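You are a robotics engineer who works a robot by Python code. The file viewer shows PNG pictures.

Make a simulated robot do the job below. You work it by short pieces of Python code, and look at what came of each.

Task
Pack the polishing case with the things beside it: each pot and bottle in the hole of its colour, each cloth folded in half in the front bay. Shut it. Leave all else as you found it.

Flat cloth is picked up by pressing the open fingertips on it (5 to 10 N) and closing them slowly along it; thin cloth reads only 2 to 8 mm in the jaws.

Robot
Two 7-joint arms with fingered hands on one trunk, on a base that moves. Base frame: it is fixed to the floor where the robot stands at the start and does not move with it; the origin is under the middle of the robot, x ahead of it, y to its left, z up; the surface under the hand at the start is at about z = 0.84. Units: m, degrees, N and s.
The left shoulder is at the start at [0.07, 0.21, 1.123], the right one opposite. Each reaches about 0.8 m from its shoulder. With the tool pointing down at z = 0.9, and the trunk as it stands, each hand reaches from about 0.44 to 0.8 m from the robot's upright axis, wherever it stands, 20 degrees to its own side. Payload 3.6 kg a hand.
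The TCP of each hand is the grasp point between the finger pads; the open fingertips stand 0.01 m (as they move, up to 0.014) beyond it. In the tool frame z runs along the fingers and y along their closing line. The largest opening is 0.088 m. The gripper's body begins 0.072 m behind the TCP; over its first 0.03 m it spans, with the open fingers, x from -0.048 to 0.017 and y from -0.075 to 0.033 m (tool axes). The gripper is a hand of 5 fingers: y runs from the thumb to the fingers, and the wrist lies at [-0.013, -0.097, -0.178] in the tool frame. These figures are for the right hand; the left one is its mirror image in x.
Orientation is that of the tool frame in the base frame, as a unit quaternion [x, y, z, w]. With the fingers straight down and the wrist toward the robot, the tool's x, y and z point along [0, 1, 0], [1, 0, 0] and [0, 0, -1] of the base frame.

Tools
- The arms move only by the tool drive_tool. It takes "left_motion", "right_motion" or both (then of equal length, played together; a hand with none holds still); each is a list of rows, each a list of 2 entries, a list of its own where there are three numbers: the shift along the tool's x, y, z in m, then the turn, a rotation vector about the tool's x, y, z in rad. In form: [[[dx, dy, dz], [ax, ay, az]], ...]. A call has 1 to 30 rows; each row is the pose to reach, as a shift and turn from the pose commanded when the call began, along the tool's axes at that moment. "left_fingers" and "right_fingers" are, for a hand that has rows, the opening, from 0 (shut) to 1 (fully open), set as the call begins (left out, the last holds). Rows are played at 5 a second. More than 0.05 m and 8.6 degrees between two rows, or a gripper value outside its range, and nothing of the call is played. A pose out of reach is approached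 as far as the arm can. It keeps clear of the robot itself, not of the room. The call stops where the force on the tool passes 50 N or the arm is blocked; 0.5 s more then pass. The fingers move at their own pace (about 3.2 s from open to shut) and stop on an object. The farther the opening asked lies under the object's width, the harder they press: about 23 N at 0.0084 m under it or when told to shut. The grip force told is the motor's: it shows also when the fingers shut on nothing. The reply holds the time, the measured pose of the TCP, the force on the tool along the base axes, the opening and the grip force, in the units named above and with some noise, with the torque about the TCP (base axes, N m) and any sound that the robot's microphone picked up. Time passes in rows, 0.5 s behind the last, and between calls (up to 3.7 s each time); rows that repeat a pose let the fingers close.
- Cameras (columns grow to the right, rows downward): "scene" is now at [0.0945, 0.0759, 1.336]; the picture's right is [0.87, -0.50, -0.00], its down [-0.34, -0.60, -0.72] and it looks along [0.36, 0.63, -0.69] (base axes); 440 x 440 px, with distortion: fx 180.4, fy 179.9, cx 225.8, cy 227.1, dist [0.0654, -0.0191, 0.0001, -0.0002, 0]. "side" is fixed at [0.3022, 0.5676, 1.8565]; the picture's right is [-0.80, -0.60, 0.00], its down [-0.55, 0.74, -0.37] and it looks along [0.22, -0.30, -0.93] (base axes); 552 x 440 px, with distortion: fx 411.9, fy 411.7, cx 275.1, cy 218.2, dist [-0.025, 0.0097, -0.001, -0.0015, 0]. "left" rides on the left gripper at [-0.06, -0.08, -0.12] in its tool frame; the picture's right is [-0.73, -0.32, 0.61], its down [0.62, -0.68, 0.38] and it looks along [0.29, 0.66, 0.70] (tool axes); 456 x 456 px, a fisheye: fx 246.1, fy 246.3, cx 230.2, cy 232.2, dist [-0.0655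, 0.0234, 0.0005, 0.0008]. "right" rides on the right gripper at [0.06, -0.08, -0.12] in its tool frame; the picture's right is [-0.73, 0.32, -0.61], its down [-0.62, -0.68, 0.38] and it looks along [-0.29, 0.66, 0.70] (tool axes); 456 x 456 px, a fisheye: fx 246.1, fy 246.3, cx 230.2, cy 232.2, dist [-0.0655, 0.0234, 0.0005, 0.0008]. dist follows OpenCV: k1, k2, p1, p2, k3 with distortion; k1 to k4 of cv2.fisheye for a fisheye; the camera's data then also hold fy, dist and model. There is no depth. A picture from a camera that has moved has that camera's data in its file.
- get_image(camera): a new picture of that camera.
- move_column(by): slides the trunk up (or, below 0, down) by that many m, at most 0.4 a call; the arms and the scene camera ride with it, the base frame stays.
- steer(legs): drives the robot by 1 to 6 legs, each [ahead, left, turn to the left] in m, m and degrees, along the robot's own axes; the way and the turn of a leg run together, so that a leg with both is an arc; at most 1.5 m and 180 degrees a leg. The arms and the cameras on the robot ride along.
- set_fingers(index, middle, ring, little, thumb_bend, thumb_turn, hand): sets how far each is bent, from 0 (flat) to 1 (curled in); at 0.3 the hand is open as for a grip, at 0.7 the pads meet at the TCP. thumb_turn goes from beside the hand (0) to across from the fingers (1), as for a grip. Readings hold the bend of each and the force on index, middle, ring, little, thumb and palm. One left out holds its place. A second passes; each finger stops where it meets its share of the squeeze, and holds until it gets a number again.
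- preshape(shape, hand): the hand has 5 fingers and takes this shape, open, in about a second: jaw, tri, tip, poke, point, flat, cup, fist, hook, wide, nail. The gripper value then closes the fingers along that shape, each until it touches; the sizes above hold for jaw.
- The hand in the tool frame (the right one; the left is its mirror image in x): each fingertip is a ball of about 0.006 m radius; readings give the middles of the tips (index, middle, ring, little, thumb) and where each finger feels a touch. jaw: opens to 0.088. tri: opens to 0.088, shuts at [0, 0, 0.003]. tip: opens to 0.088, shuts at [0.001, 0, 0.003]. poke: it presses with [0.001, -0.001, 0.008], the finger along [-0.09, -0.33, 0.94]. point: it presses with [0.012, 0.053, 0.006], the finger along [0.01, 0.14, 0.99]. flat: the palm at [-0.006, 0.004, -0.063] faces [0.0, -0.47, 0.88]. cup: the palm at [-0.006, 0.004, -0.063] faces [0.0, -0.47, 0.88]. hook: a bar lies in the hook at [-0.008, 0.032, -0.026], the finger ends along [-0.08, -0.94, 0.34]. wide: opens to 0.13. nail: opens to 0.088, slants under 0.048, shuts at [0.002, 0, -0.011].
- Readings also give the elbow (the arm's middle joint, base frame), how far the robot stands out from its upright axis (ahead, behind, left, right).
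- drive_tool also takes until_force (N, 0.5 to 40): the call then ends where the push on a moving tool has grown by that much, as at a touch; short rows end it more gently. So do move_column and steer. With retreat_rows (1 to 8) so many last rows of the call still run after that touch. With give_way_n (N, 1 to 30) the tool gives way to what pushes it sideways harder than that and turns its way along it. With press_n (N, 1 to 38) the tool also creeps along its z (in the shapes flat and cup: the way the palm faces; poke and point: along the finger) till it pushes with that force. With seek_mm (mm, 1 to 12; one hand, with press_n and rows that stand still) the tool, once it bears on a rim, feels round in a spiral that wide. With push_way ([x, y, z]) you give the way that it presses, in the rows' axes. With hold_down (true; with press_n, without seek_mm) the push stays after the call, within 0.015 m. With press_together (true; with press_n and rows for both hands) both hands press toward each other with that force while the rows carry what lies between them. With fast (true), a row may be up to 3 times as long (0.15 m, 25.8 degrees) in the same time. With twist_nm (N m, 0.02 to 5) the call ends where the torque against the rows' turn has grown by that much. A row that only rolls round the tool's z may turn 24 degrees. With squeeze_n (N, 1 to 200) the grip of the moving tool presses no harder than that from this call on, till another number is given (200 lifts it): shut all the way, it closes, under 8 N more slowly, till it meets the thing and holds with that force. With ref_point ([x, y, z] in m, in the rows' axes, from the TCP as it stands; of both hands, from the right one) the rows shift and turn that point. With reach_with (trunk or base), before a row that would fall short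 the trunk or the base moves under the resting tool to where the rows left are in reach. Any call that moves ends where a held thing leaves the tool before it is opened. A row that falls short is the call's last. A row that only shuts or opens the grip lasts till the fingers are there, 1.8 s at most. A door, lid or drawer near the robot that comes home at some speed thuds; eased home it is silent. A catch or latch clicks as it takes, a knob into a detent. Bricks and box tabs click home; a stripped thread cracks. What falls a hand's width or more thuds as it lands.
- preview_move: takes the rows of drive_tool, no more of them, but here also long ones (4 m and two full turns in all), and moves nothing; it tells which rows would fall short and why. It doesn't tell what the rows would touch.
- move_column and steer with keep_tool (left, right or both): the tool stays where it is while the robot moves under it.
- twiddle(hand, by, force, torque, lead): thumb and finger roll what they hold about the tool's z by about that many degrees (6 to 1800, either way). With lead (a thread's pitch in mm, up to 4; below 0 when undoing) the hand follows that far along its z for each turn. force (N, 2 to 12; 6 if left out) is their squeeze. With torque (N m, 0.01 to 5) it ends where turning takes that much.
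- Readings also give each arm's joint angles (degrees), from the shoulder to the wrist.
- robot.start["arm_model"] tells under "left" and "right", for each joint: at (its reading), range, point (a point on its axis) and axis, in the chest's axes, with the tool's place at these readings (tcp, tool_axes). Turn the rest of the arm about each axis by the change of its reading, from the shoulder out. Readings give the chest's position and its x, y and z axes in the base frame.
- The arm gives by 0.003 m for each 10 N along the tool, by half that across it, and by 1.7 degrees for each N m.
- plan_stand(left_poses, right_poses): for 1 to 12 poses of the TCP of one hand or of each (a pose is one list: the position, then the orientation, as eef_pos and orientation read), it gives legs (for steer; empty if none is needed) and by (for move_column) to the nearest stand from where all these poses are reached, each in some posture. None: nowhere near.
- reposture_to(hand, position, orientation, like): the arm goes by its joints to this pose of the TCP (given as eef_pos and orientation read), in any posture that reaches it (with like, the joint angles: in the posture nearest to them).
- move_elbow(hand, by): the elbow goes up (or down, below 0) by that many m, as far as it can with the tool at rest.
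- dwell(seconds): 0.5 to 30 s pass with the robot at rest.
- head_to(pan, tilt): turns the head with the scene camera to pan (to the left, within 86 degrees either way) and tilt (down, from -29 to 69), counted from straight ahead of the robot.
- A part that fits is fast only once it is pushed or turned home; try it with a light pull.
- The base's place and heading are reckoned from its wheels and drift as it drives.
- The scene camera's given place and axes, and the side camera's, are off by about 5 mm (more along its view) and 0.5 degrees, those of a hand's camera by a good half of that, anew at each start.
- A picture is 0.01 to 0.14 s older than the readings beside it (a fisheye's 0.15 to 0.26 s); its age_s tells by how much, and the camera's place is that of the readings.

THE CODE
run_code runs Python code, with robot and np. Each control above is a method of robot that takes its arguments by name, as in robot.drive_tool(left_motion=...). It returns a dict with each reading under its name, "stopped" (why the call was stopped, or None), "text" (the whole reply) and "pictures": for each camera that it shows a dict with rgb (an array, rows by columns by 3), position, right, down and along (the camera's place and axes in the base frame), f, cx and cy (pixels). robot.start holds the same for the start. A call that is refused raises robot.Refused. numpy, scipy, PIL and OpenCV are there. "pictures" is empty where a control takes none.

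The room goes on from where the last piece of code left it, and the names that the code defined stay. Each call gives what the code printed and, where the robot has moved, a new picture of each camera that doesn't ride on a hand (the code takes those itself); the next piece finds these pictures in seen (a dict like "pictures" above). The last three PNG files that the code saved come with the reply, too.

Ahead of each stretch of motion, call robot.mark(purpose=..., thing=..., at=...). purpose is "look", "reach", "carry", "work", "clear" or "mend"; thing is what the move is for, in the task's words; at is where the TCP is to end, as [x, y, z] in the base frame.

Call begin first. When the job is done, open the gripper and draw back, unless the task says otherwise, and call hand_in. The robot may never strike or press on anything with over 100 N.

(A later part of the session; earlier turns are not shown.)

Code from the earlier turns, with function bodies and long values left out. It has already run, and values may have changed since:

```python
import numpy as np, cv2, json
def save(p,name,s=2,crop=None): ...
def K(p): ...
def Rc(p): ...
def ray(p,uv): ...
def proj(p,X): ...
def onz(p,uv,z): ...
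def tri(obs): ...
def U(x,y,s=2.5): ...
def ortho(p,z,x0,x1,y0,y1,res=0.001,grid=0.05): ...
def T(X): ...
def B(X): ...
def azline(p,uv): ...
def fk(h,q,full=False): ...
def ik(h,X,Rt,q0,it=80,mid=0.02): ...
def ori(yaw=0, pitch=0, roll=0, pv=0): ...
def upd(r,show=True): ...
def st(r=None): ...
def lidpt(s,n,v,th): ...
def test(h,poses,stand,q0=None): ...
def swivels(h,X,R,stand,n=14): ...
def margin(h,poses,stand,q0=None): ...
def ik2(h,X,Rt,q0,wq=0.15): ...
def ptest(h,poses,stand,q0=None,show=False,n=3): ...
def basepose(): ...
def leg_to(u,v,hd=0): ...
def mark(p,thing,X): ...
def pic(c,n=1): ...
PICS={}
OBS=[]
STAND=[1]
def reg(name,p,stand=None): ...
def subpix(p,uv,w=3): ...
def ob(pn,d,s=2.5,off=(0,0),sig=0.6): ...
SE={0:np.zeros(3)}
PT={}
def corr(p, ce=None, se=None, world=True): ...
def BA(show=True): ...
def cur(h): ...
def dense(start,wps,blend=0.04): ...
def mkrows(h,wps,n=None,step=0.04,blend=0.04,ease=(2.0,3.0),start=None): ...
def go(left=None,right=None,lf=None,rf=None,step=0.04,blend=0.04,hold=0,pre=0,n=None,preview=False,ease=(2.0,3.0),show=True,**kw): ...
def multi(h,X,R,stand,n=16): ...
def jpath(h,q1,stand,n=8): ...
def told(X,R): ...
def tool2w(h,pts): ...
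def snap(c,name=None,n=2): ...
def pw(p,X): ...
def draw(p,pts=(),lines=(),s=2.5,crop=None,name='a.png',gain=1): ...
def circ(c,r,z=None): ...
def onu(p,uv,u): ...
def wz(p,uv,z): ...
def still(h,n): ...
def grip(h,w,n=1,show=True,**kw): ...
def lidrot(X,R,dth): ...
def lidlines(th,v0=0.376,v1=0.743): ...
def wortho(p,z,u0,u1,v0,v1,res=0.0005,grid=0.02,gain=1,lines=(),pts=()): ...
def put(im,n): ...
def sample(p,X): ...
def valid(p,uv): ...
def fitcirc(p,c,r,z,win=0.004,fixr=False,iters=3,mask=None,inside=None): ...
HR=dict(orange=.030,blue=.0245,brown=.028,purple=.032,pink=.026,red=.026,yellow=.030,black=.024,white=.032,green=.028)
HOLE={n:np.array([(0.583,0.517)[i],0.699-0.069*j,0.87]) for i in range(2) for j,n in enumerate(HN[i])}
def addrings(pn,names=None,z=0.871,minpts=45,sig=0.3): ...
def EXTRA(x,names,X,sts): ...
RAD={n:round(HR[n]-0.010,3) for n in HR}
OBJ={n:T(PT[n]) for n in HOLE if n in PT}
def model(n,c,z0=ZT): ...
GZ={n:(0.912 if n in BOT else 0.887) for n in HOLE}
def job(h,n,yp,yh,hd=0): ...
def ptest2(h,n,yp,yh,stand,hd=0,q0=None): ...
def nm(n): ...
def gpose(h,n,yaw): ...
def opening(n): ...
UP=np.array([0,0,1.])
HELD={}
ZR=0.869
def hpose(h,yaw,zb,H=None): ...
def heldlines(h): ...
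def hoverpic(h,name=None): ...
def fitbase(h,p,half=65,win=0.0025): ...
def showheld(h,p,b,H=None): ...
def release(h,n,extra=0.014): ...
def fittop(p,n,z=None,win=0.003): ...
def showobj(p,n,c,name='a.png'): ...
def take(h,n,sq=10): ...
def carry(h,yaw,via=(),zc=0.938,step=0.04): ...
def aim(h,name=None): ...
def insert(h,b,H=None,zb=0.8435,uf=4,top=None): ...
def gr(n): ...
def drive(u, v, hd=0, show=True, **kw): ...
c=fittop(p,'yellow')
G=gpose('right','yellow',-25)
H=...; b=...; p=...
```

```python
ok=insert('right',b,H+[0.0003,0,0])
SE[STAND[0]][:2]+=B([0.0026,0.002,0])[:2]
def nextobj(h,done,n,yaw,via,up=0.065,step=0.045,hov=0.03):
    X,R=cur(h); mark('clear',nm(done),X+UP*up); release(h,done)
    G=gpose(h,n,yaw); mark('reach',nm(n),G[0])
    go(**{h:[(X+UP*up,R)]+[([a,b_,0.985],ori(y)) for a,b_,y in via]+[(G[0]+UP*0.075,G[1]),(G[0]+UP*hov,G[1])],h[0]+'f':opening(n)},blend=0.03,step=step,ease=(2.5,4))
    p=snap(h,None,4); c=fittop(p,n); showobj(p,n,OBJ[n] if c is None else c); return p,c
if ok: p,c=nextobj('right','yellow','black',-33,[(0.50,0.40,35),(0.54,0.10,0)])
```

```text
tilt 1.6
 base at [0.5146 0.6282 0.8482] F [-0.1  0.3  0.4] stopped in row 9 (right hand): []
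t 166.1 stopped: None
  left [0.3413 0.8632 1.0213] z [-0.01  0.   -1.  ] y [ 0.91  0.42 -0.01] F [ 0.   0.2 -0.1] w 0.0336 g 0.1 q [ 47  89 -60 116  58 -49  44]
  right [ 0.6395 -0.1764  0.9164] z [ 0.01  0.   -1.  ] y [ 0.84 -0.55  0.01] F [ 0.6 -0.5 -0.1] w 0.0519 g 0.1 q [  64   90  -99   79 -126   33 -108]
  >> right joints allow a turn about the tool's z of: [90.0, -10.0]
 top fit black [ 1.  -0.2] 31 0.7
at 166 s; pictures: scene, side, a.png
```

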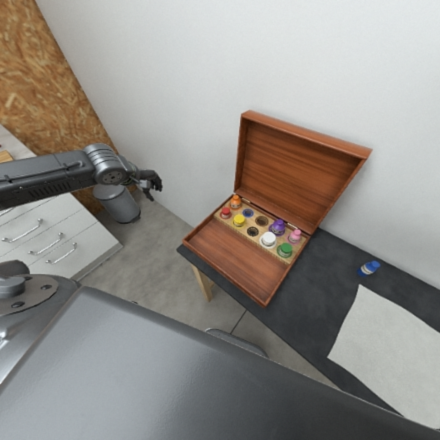

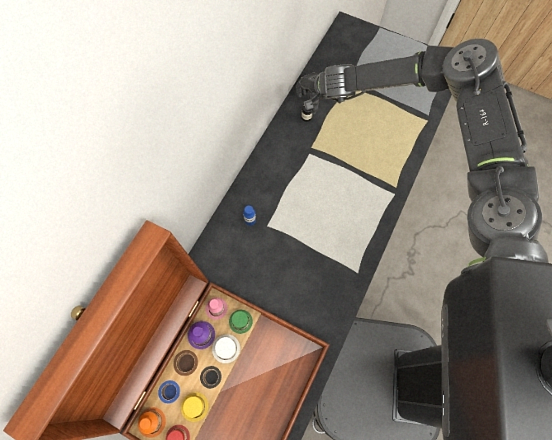

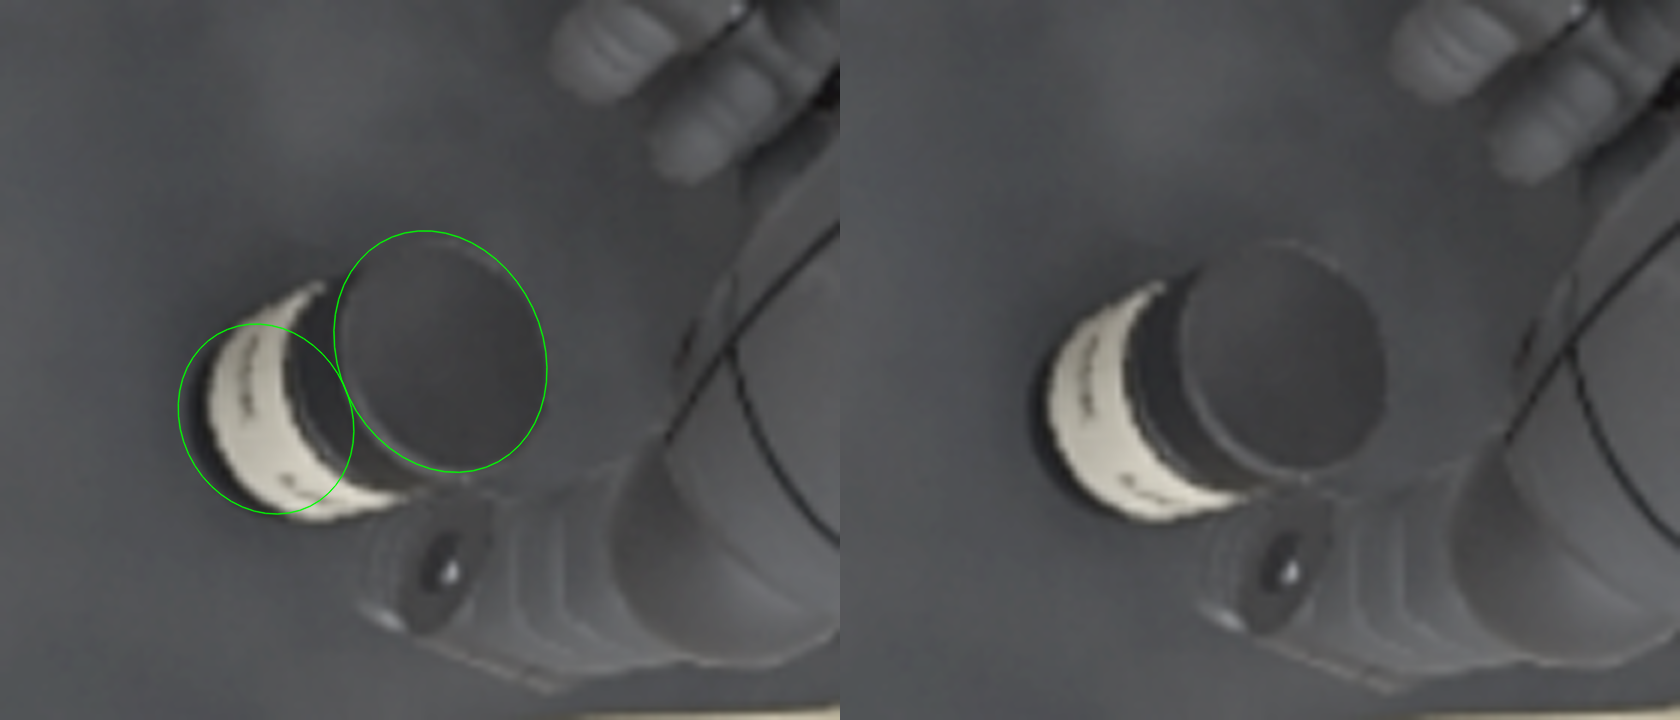

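```python
OBJ['black']=c+[-0.0007,-0.001,0]; GZ['black']=0.886; G=gpose('right','black',-33); go(right=[G],step=0.02,show=False)
if take('right','black'):
    pb=snap('right',None,3); showheld('right',pb,heldlines('right')[1]); import shutil; shutil.copy('a.png','b.png')
    carry('right',50,via=[(0.53,0.15,5),(0.49,0.42,38)],zc=0.93,step=0.045)
    p,b,H=aim('right','right16')
```

```text
black w 0.0219 F [3.4, 3.5, 0.1, 0.0, 6.5, 0.0] wristF [0.4 0.1 0.4] in hand [-0.003   0.0015  0.0451]
None [0.511  0.5598 0.9212] [72.7, 16.1, -99.2, 91.0, -140.4, 54.6, -118.0] 0.0201
 ring blue [ 0.8 -1.3] 29
 ring brown [1.1 0.6] 26
 ring black [ 0.2 -0.3] 47
 base fit shift mm [-1.8 -0.7] 23 0.22
 base [0.5123 0.5584 0.8761] hole [0.5187 0.5595 0.8685]
at 175 s; pictures: scene, side, b.png, a.png
```

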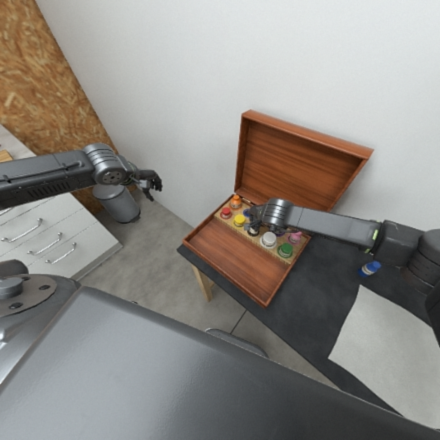

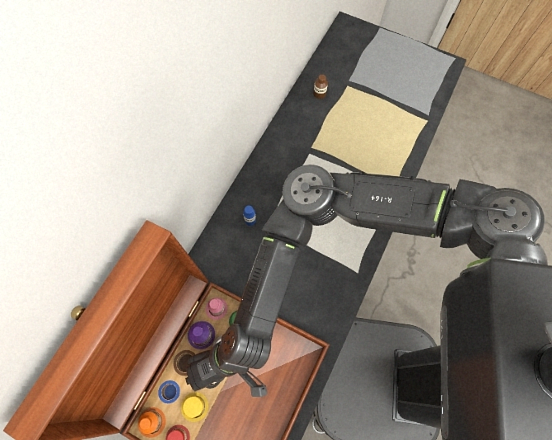

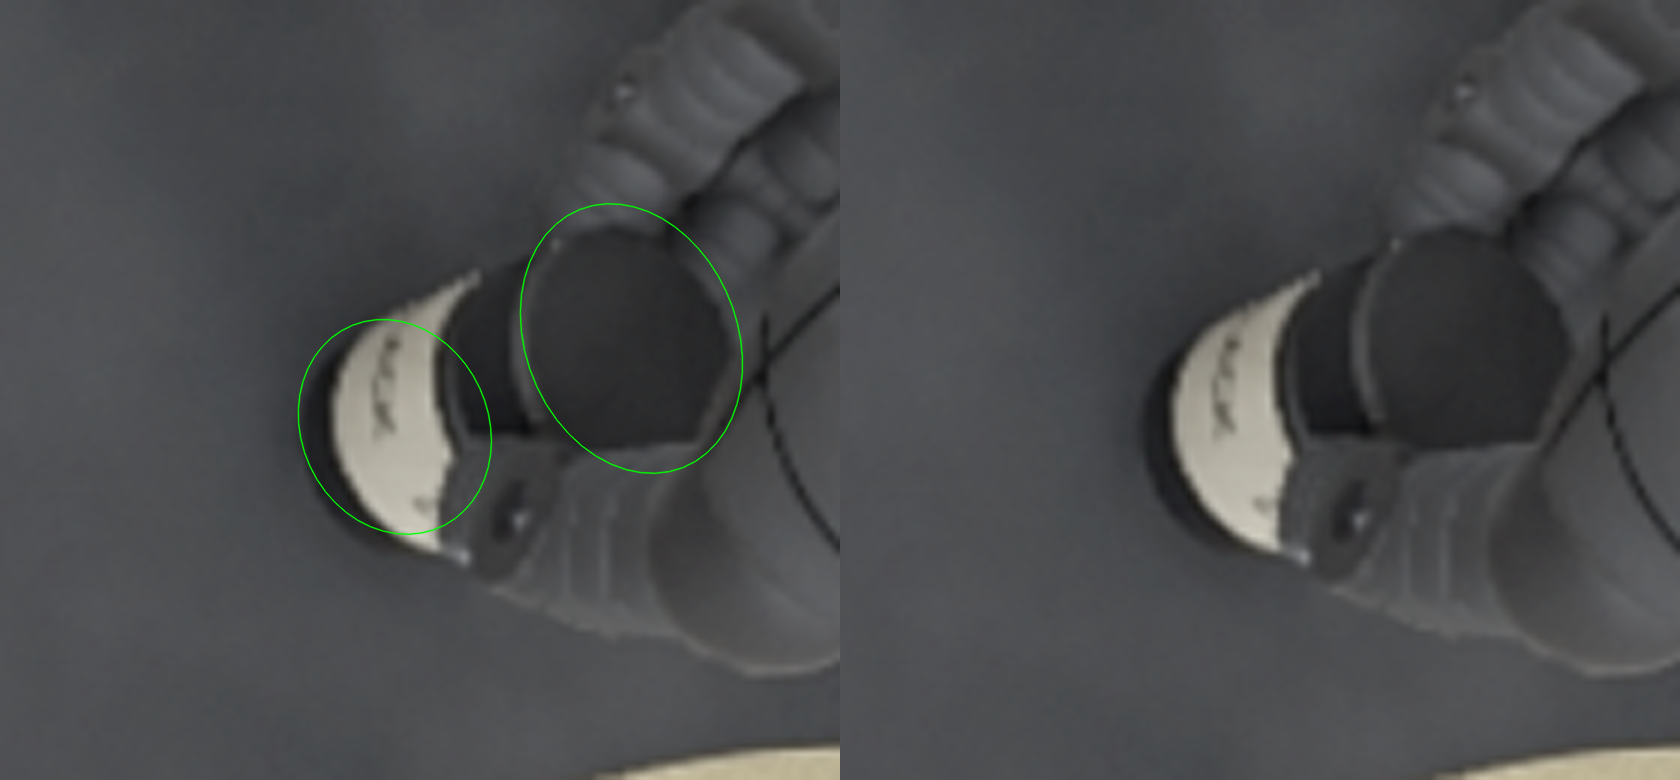

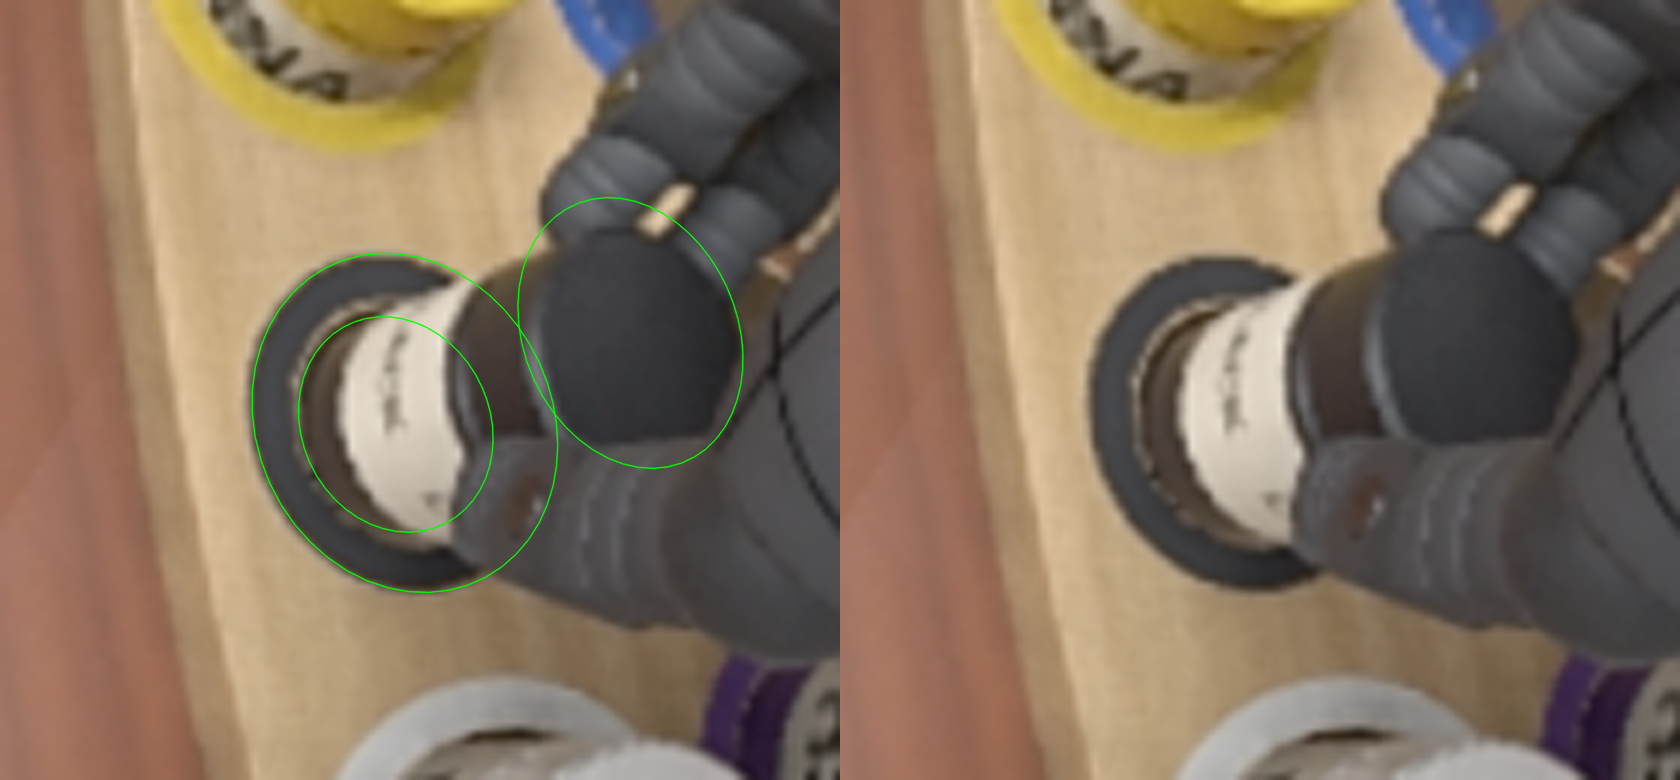

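```python
def arcfit(p,b,r,z,half=60,win=0.0025):
    cam=T(corr(p)['position']); a0=np.arctan2(*(cam-b)[[1,0]])
    f=fitcirc(p,b,r,z,win=win,fixr=True,mask=lambda t: abs((t-a0+np.pi)%(2*np.pi)-np.pi)<np.radians(half)); print(f); return np.r_[f[0],z]
Xb,Rb=pb['tool']; d=HELD['right']; b0=Xb+Rb@d['b']
f0=arcfit(pb,b0+Rb@[-0.0015,-0.001,0],RAD['black'],b0[2]); l0=arcfit(pb,f0,RAD['black'],b0[2]+0.0085,half=70)
X,R=cur('right'); l1=arcfit(p,X+R@(Rb.T@(l0-Xb)),RAD['black'],(X+R@(Rb.T@(l0-Xb)))[2],half=70)
print(Rb.T@(f0-Xb),Rb.T@(l0-Xb),R.T@(l1-X))
b=X+R@(Rb.T@(f0-Xb)+R.T@(l1-X)-Rb.T@(l0-Xb)); H=HOLE['black']+[0.0003,-0.0003,0]; print(b,H); showheld('right',p,b,H)
```

```text
(array([ 0.6357, -0.1803]), 0.0145, 24, 0.12916096266420324)
(array([ 0.6359, -0.1808]), 0.0145, 27, 0.19361637497260742)
(array([0.5137, 0.5565]), 0.0145, 24, 0.18923342936077742)
[-0.0046 -0.0007  0.0451] [-0.0049 -0.0003  0.0366] [-0.0043 -0.0008  0.0366]
[0.5132 0.5564 0.8761] [0.5182 0.5595 0.8685]
at 175 s; pictures: a.png
```

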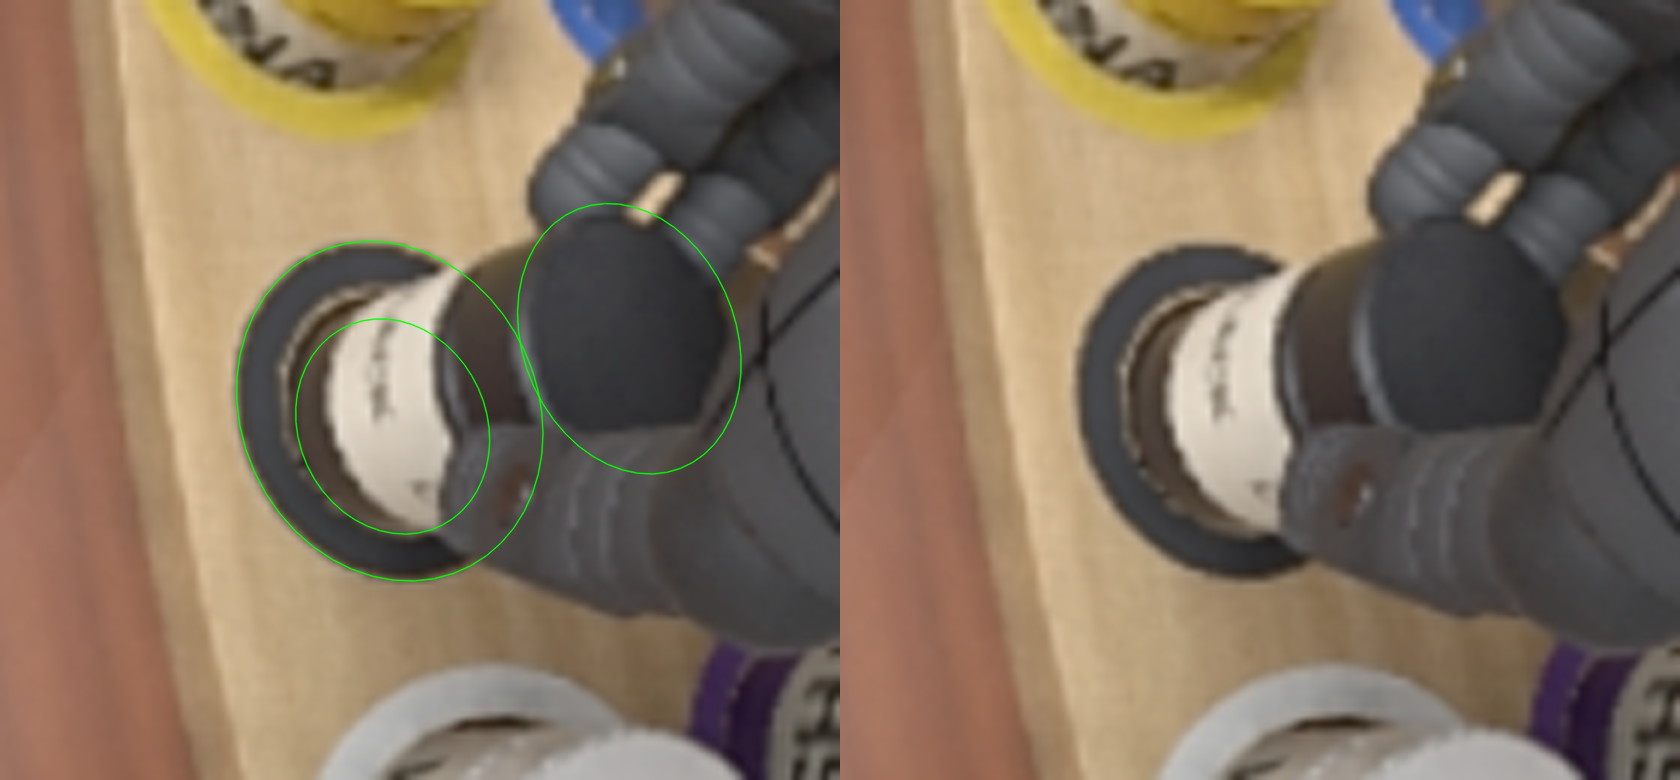

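```python
ok=insert('right',b,H,top=b+UP*0.04)
if ok: p,c=nextobj('right','black','brown',-42,[(0.50,0.36,32),(0.54,0.03,-8)],hov=0.028)
```

```text
tilt 0.0
 base at [0.519  0.56   0.8488] F [0.3 0.4 0.3] stopped in row 8 (right hand): []
t 184.8 stopped: None
  left [0.3415 0.863  1.0213] z [-0.01  0.   -1.  ] y [ 0.91  0.42 -0.  ] F [-0.1  0.2 -0.2] w 0.0336 g 0.1 q [ 48  89 -62 116  58 -49  44]
  right [ 0.6443 -0.2771  0.9423] z [ 0.  0. -1.] y [ 0.74 -0.67  0.  ] F [ 0.2 -0.5 -0.6] w 0.0435 g 0.0 q [  66   87  -99   57 -102   32 -132]
  >> right joints allow a turn about the tool's z of: [60.0, -10.0]
 top fit brown [-2.3  3.6] 61 0.08
at 185 s; pictures: scene, side, a.png
```

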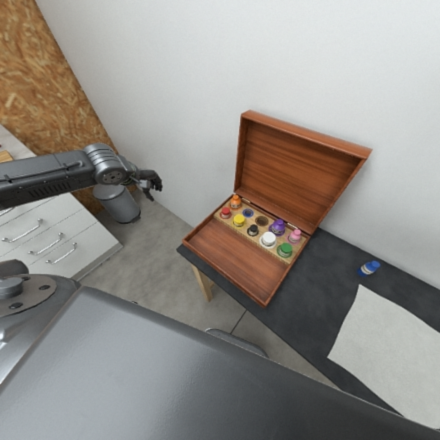

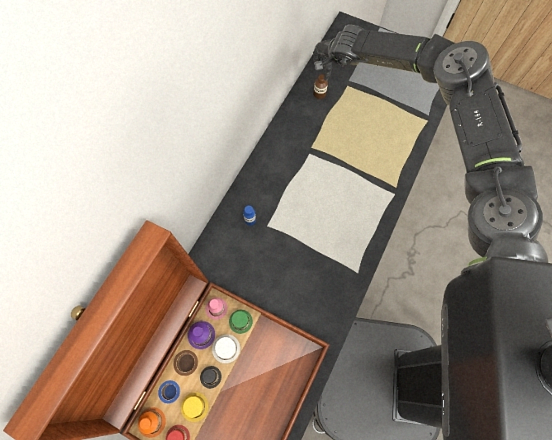

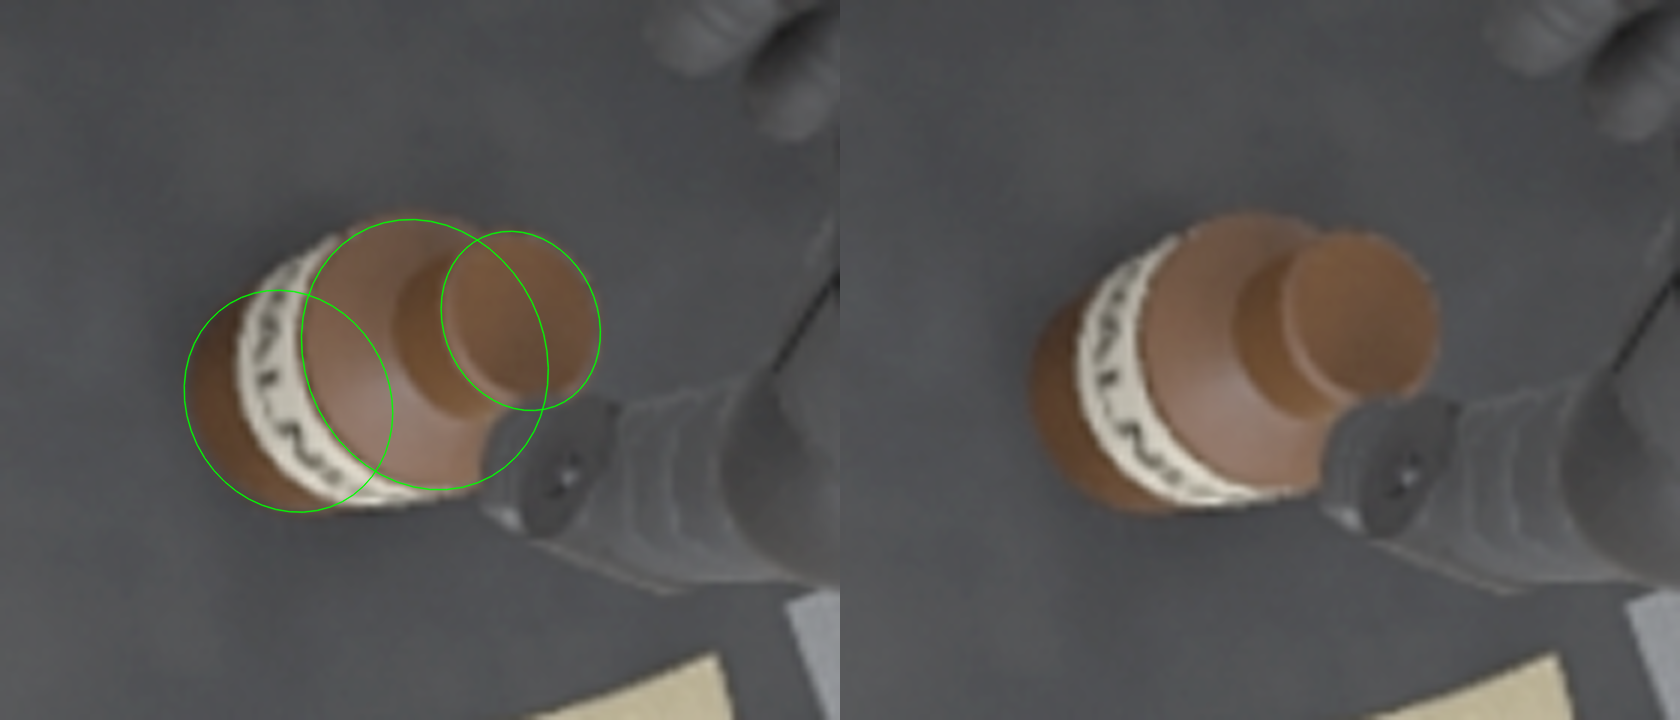

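```python
OBJ['brown']=c; G=gpose('right','brown',-42); go(right=[G],step=0.02,show=False)
if take('right','brown',12):
    carry('right',45,via=[(0.54,0.10,-2),(0.51,0.48,40)],zc=0.932,step=0.045)
    p,b,H=aim('right','right17')
```

```text
brown w 0.0114 F [5.4, 4.9, 0.0, 0.0, 8.4, 0.0] wristF [ 0.2 -0.   0. ] in hand [-0.0021  0.0003  0.0709]
None [0.5835 0.5614 0.9452] [77.6, 14.4, -98.8, 78.6, -130.5, 51.0, -124.6] 0.012
 ring blue [ 0.4 -0.6] 35
 ring brown [0.2 0.4] 49
 base fit shift mm [ 1.7 -2. ] 24 0.17
 base [0.5869 0.5578 0.8743] hole [0.5841 0.5599 0.8684]
at 194 s; pictures: scene, side, a.png
```

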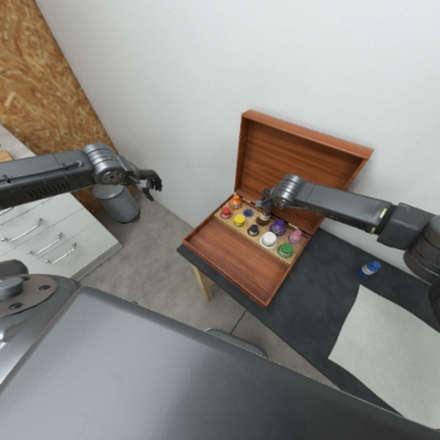

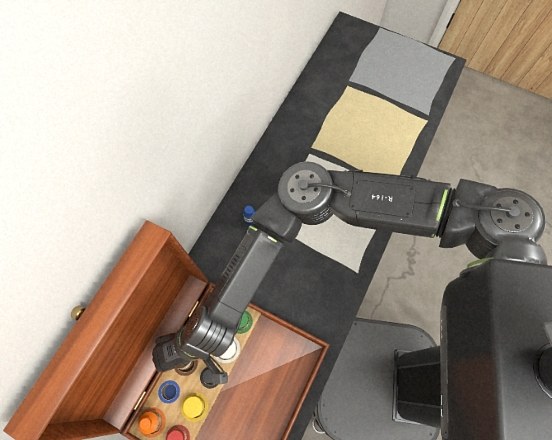

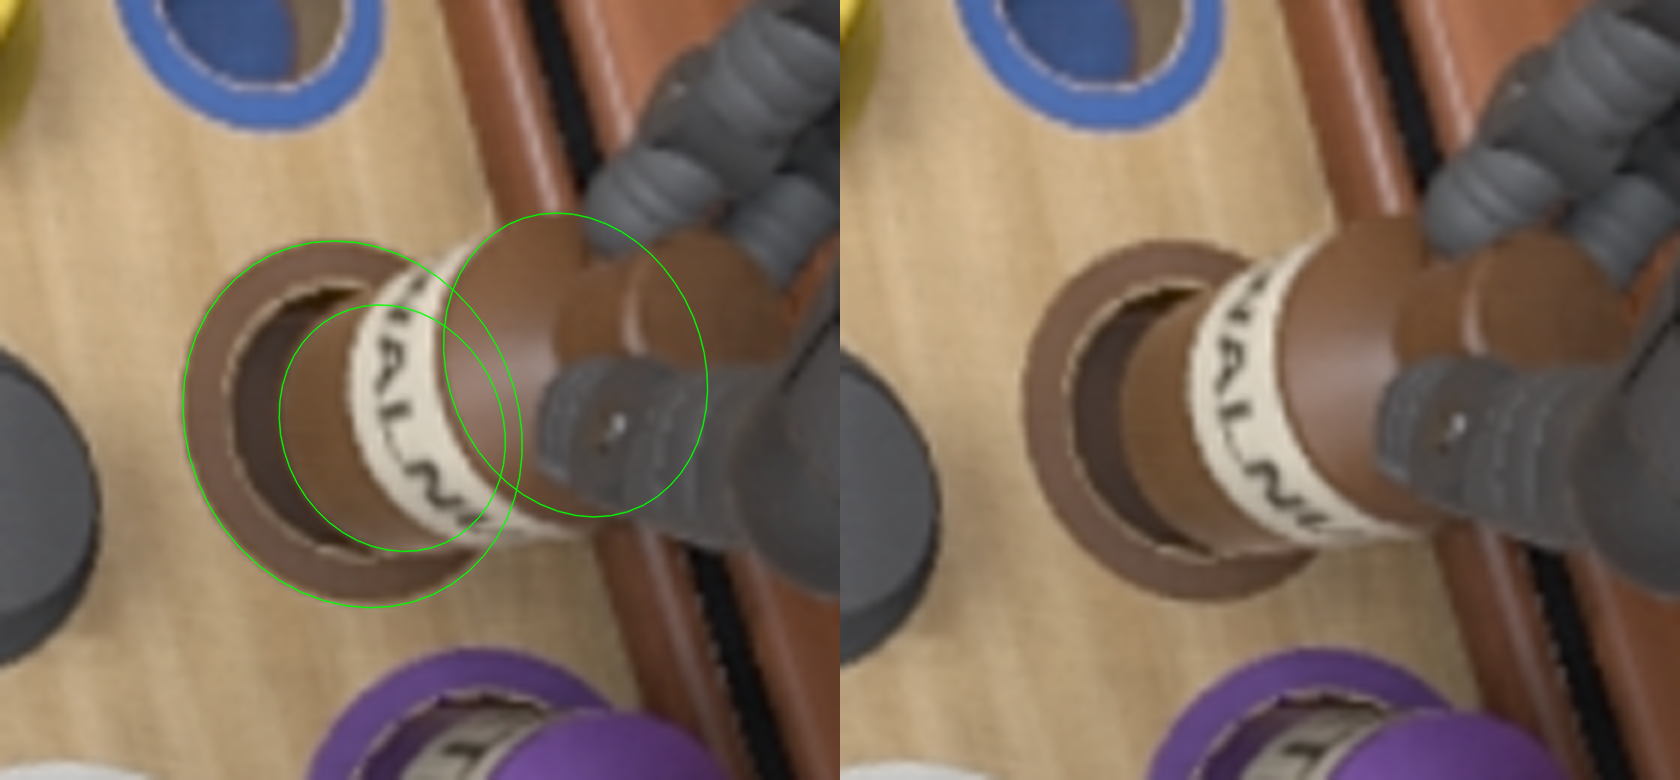

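```python
ok=insert('right',b+[0.0002,-0.0003,0],H,top=b+UP*0.068)
if ok: p,c=nextobj('right','brown','blue',8,[(0.53,0.46,38),(0.54,0.28,18)],hov=0.028,up=0.05,step=0.04)
```

```text
tilt 0.3
 base at [0.5836 0.5607 0.8474] F [-0.5  0.3  0.4] stopped in row 7 (right hand): []
t 202.1 stopped: None
  left [0.3412 0.8638 1.021 ] z [-0.01 -0.   -1.  ] y [ 0.91  0.42 -0.01] F [-0.1  0.2 -0.4] w 0.0336 g 0.1 q [ 48  90 -61 117  58 -50  44]
  right [0.6277 0.1823 0.9396] z [ 0. -0. -1.] y [0.99 0.14 0.  ] F [ 0.8 -0.4  0.2] w 0.0426 g 0.1 q [  75   71 -102  112 -144   53 -104]
  >> right joints allow a turn about the tool's z of: [110.0, -30.0]
 top fit blue [-1.1  2.1] 70 0.07
at 202 s; pictures: scene, side, a.png
```

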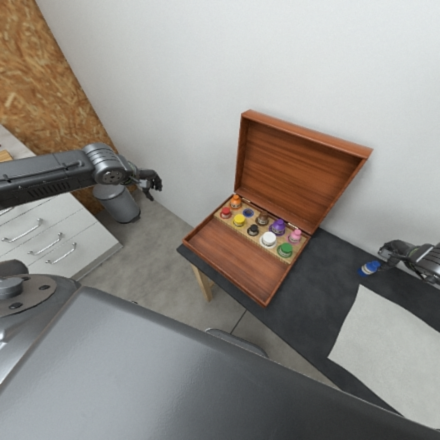

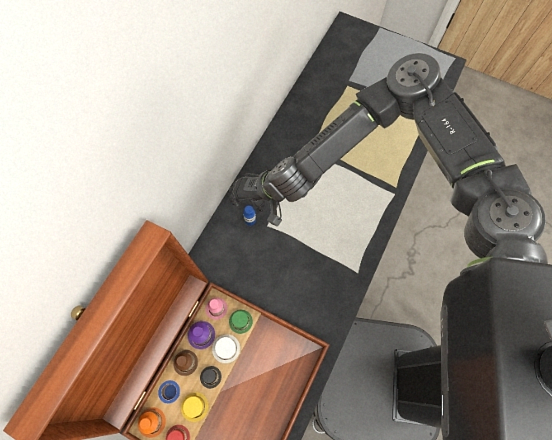

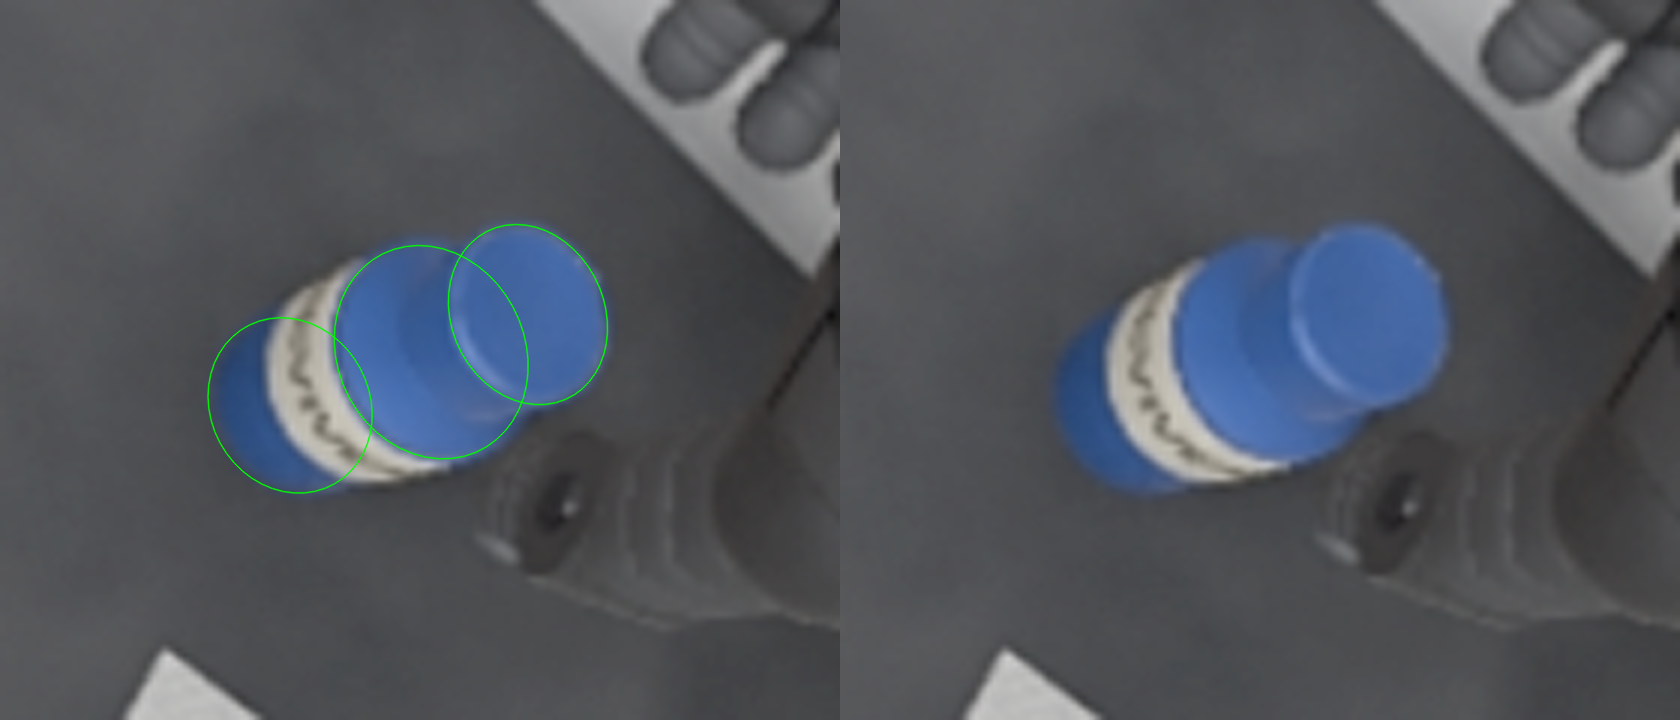

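```python
OBJ['blue']=c+[0.0003,-0.0003,0]; G=gpose('right','blue',8); go(right=[G],step=0.02,show=False)
if take('right','blue',12):
    carry('right',50,via=[(0.535,0.29,20),(0.52,0.55,45)],zc=0.935,step=0.04)
    p,b,H=aim('right','right18')
```

```text
blue w 0.0126 F [4.0, 3.4, 0.0, 0.1, 6.3, 0.0] wristF [ 0.5 -0.3  0.7] in hand [-0.0017  0.0005  0.071 ]
None [0.5819 0.6311 0.9485] [77.1, 1.1, -97.3, 60.0, -122.2, 46.8, -137.5] 0.0117
 ring blue [1.  1.1] 35
 base fit shift mm [ 0.7 -2.2] 23 0.15
 base [0.584  0.6281 0.8775] hole [0.5845 0.6302 0.8683]
at 210 s; pictures: scene, side, a.png
```

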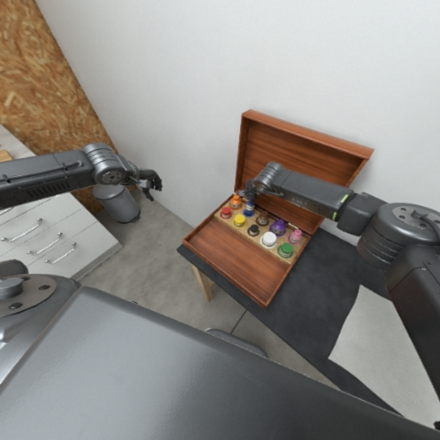

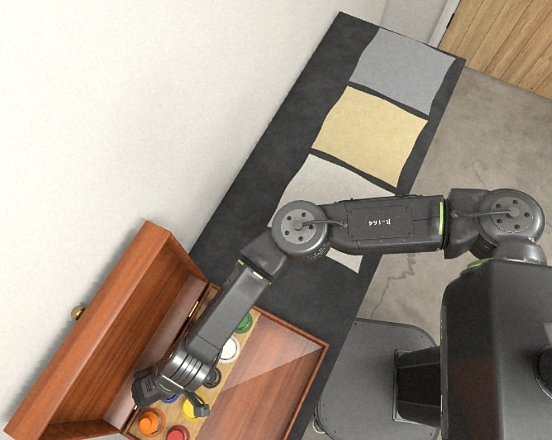

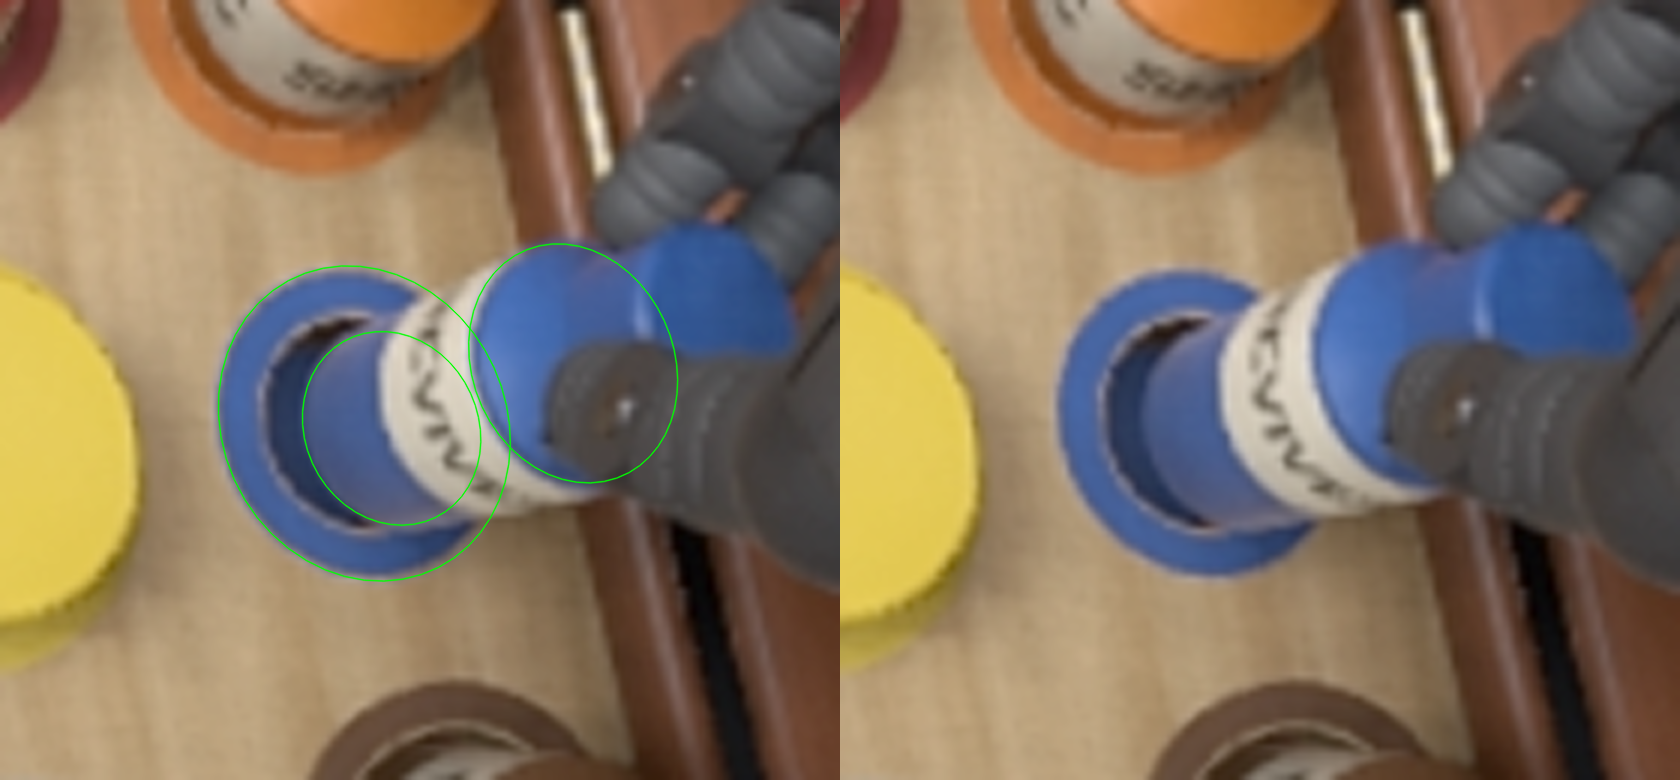

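```python
ok=insert('right',b,H+[-0.0004,0,0],top=b+UP*0.068)
if ok:
    X,R=cur('right'); mark('clear',nm('blue'),X+UP*0.05); release('right','blue')
ps=snap('side',None,4)
put(wortho(PICS['side4'],0.843,0.27,0.66,-0.64,0.24,res=0.0006,grid=0.05),'a.png')
for k in 'wBL wBR wFL wFR yBL yBR yFL yFR gBL gBR gFL gFR'.split(): print(k,T(PT[k]))
for u0,z in [(-0.08,1.273),(-0.12,1.273),(-0.08,1.33),(-0.14,1.22)]:
    for yaw in (0,12):
        W=[([0.45,-0.097,0.95],ori(yaw)),([0.45,-0.097,0.85],ori(yaw)),([0.45,-0.097,1.03],ori(yaw)),([0.36,-0.097,0.97],ori(yaw)),([0.36,-0.097,0.87],ori(yaw))]
        print(u0,z,yaw,ptest('right',W,np.array([u0,0,z]),n=2))
```

```text
tilt 0.0
 base at [0.5837 0.631  0.848 ] F [-0.2 -0.8  1.2] stopped in row 8 (right hand): []
wBL [0.5806 0.1736 0.8435]
wBR [ 0.5764 -0.0746  0.847 ]
wFL [0.3189 0.1796 0.8431]
wFR [ 0.3167 -0.0695  0.8466]
yBL [ 0.5783 -0.0931  0.8476]
yBR [ 0.5761 -0.3424  0.8468]
yFL [ 0.3207 -0.0891  0.8449]
yFR [ 0.316  -0.3413  0.8438]
gBL [ 0.5802 -0.3652  0.8437]
gBR [ 0.5732 -0.5859  0.8678]
gFL [ 0.3212 -0.3575  0.8469]
gFR [ 0.3184 -0.5996  0.853 ]
-0.08 1.273 0 [21, 13, 17, 14, 7]
-0.08 1.273 12 [24, 11, 21, 17, 2]
-0.12 1.273 0 [25, 18, 19, 17, 10]
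-0.12 1.273 12 [29, 18, 25, 21, 7]
-0.08 1.33 0 [17, 8, 19, 12, 1]
-0.08 1.33 12 [16, 5, 25, 8, -5]
-0.14 1.22 0 [25, 26, 17, 19, 19]
-0.14 1.22 12 [30, 27, 23, 24, 16]
at 214 s; pictures: scene, side, a.png
```

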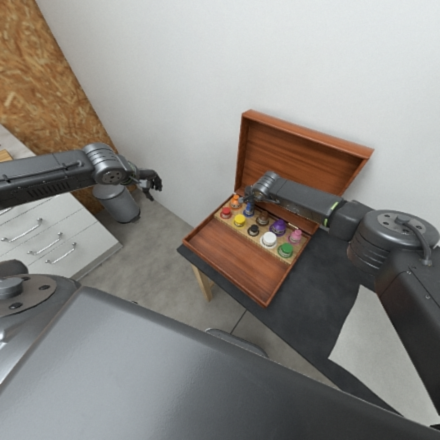

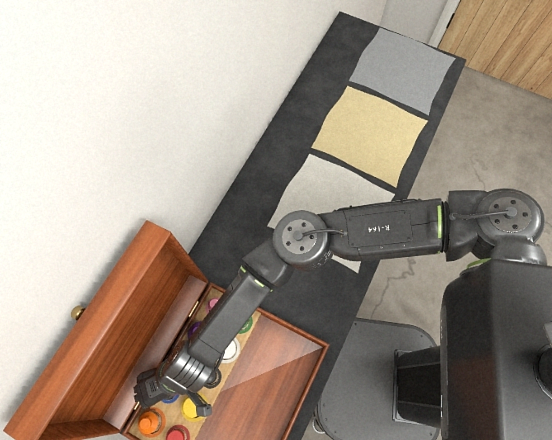

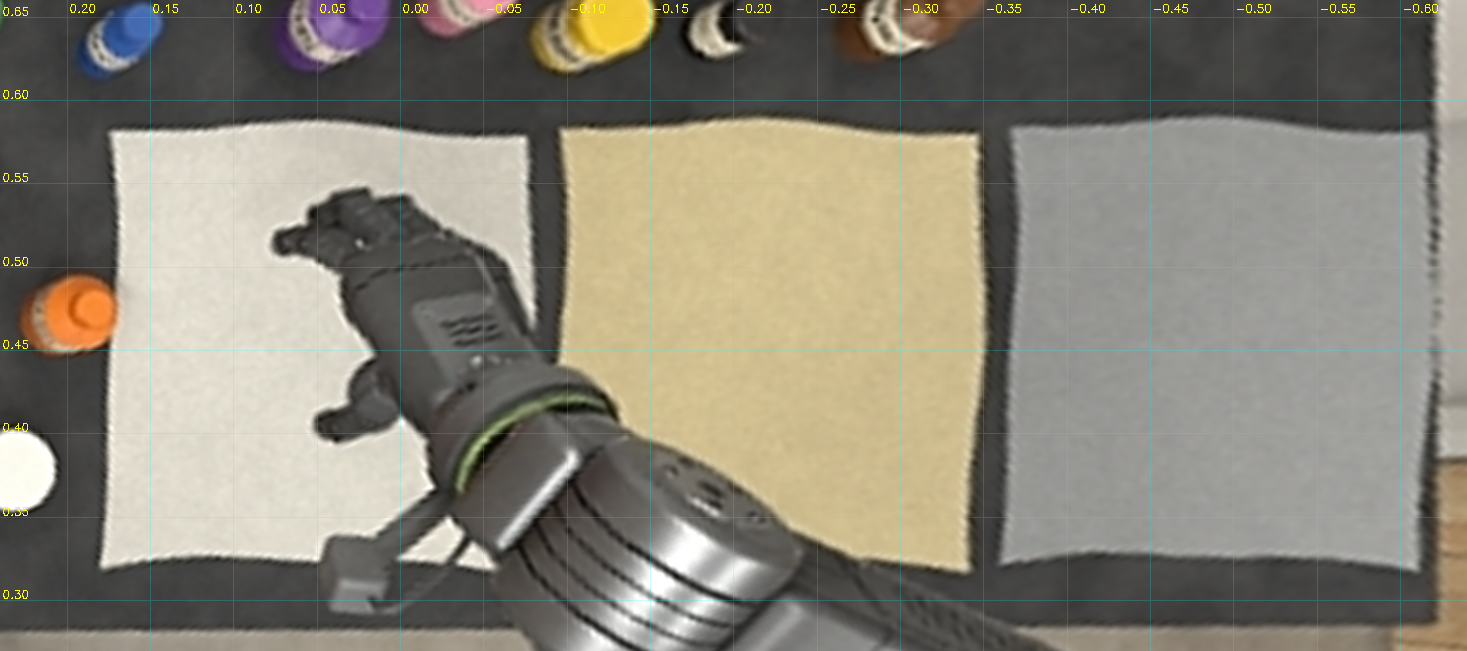

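```python
for uv in [(551,100),(551,160),(551,220),(551,280),(551,350),(551,439)]: print(uv,wz(ps,uv,0.0).round(2))
for u0,z in [(-0.12,1.273),(-0.12,1.22),(-0.15,1.273),(-0.15,1.22)]:
    for h,s in(('right',-1),('left',1)):
        W=[([0.45,s*0.097,0.95],ori(0)),([0.45,s*0.097,0.85],ori(0)),([0.45,s*0.097,1.0],ori(0)),([0.29,s*0.097,0.965],ori(0,8)),([0.40,s*0.097,0.90],ori(0)),([0.435,s*0.097,0.868],ori(0,-8))]
        print(u0,z,h,ptest(h,W,np.array([u0,0,z]),n=2))
```

```text
(551, 100) [-0.32 -1.52  0.  ]
(551, 160) [-0.41 -1.13  0.  ]
(551, 220) [-0.49 -0.79  0.  ]
(551, 280) [-0.56 -0.48  0.  ]
(551, 350) [-0.63 -0.17  0.  ]
(551, 439) [-0.72  0.18  0.  ]
-0.12 1.273 right [25, 18, 20, 3, 18, 30]
-0.12 1.273 left [20, 30, 21, 4, 23, 29]
-0.12 1.22 right [23, 23, 19, 4, 22, 27]
-0.12 1.22 left [18, 27, 19, 4, 22, 27]
-0.15 1.273 right [27, 22, 24, 6, 21, 32]
-0.15 1.273 left [23, 33, 23, 6, 26, 32]
-0.15 1.22 right [25, 27, 21, 9, 25, 29]
-0.15 1.22 left [21, 30, 20, 8, 24, 29]
at 214 s; pictures: none, as the robot has not moved
```

```python
X,R=cur('right'); RP=(np.array([0.515,0.37,1.0]),ori(20)); mark('clear',nm('blue'),RP[0])
go(right=[(X+UP*0.05,R),([0.53,0.56,0.99],ori(42)),RP],rf=0.66,blend=0.025,show=False)
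pr=snap('right','right19',3); draw(pr,name='a.png',s=2.5)
CU=-0.14; CL={'white':(0.451,0.051),'yellow':(0.451,-0.219),'grey':(0.452,-0.487)}
mark('reach','white cloth',[0.451,0.051-0.097,0.85])
drive(CU,0.051,0)
upd(robot.head_to(pan=0,tilt=48),False)
pc=snap('scene','scene20',3); draw(pc,[T(PT[k]) for k in 'wBL wBR wFL wFR yBL yBR yFL yFR gBL gFL gFR tBR tFR'.split()],name='b.png')
pr=snap('right','right20',3); draw(pr,[T(PT[k]) for k in 'wBL wBR wFL wFR yBL yBR yFL yFR gBL gFL tBR'.split()],name='c.png')
```

```text
t 219.5 stopped: None
  left [0.3324 0.4658 1.0203] z [-0.01  0.   -1.  ] y [ 1.    0.08 -0.01] F [ 0.3 -0.   0.2] w 0.0336 g 0.0 q [ 48  90 -61 117  58 -49  44]
  right [ 0.3227 -0.0592  1.0001] z [-0.  0. -1.] y [ 1. -0. -0.] F [ 0.1 -0.8  0.5] w 0.0597 g 0.1 q [  95   44 -115  128 -140   71  -82]
[-0.1298  0.0594 -0.2   ]
Traceback (most recent call last):
  File "code58", line 9, in <module>
    pc=snap('scene','scene20',3); draw(pc,[T(PT[k]) for k in 'wBL wBR wFL wFR yBL yBR yFL yFR gBL gFL gFR tBR tFR'.split()],name='b.png')
                                             ~~^^^
KeyError: 'tFR'
at 221 s; pictures: scene, side, a.png
```

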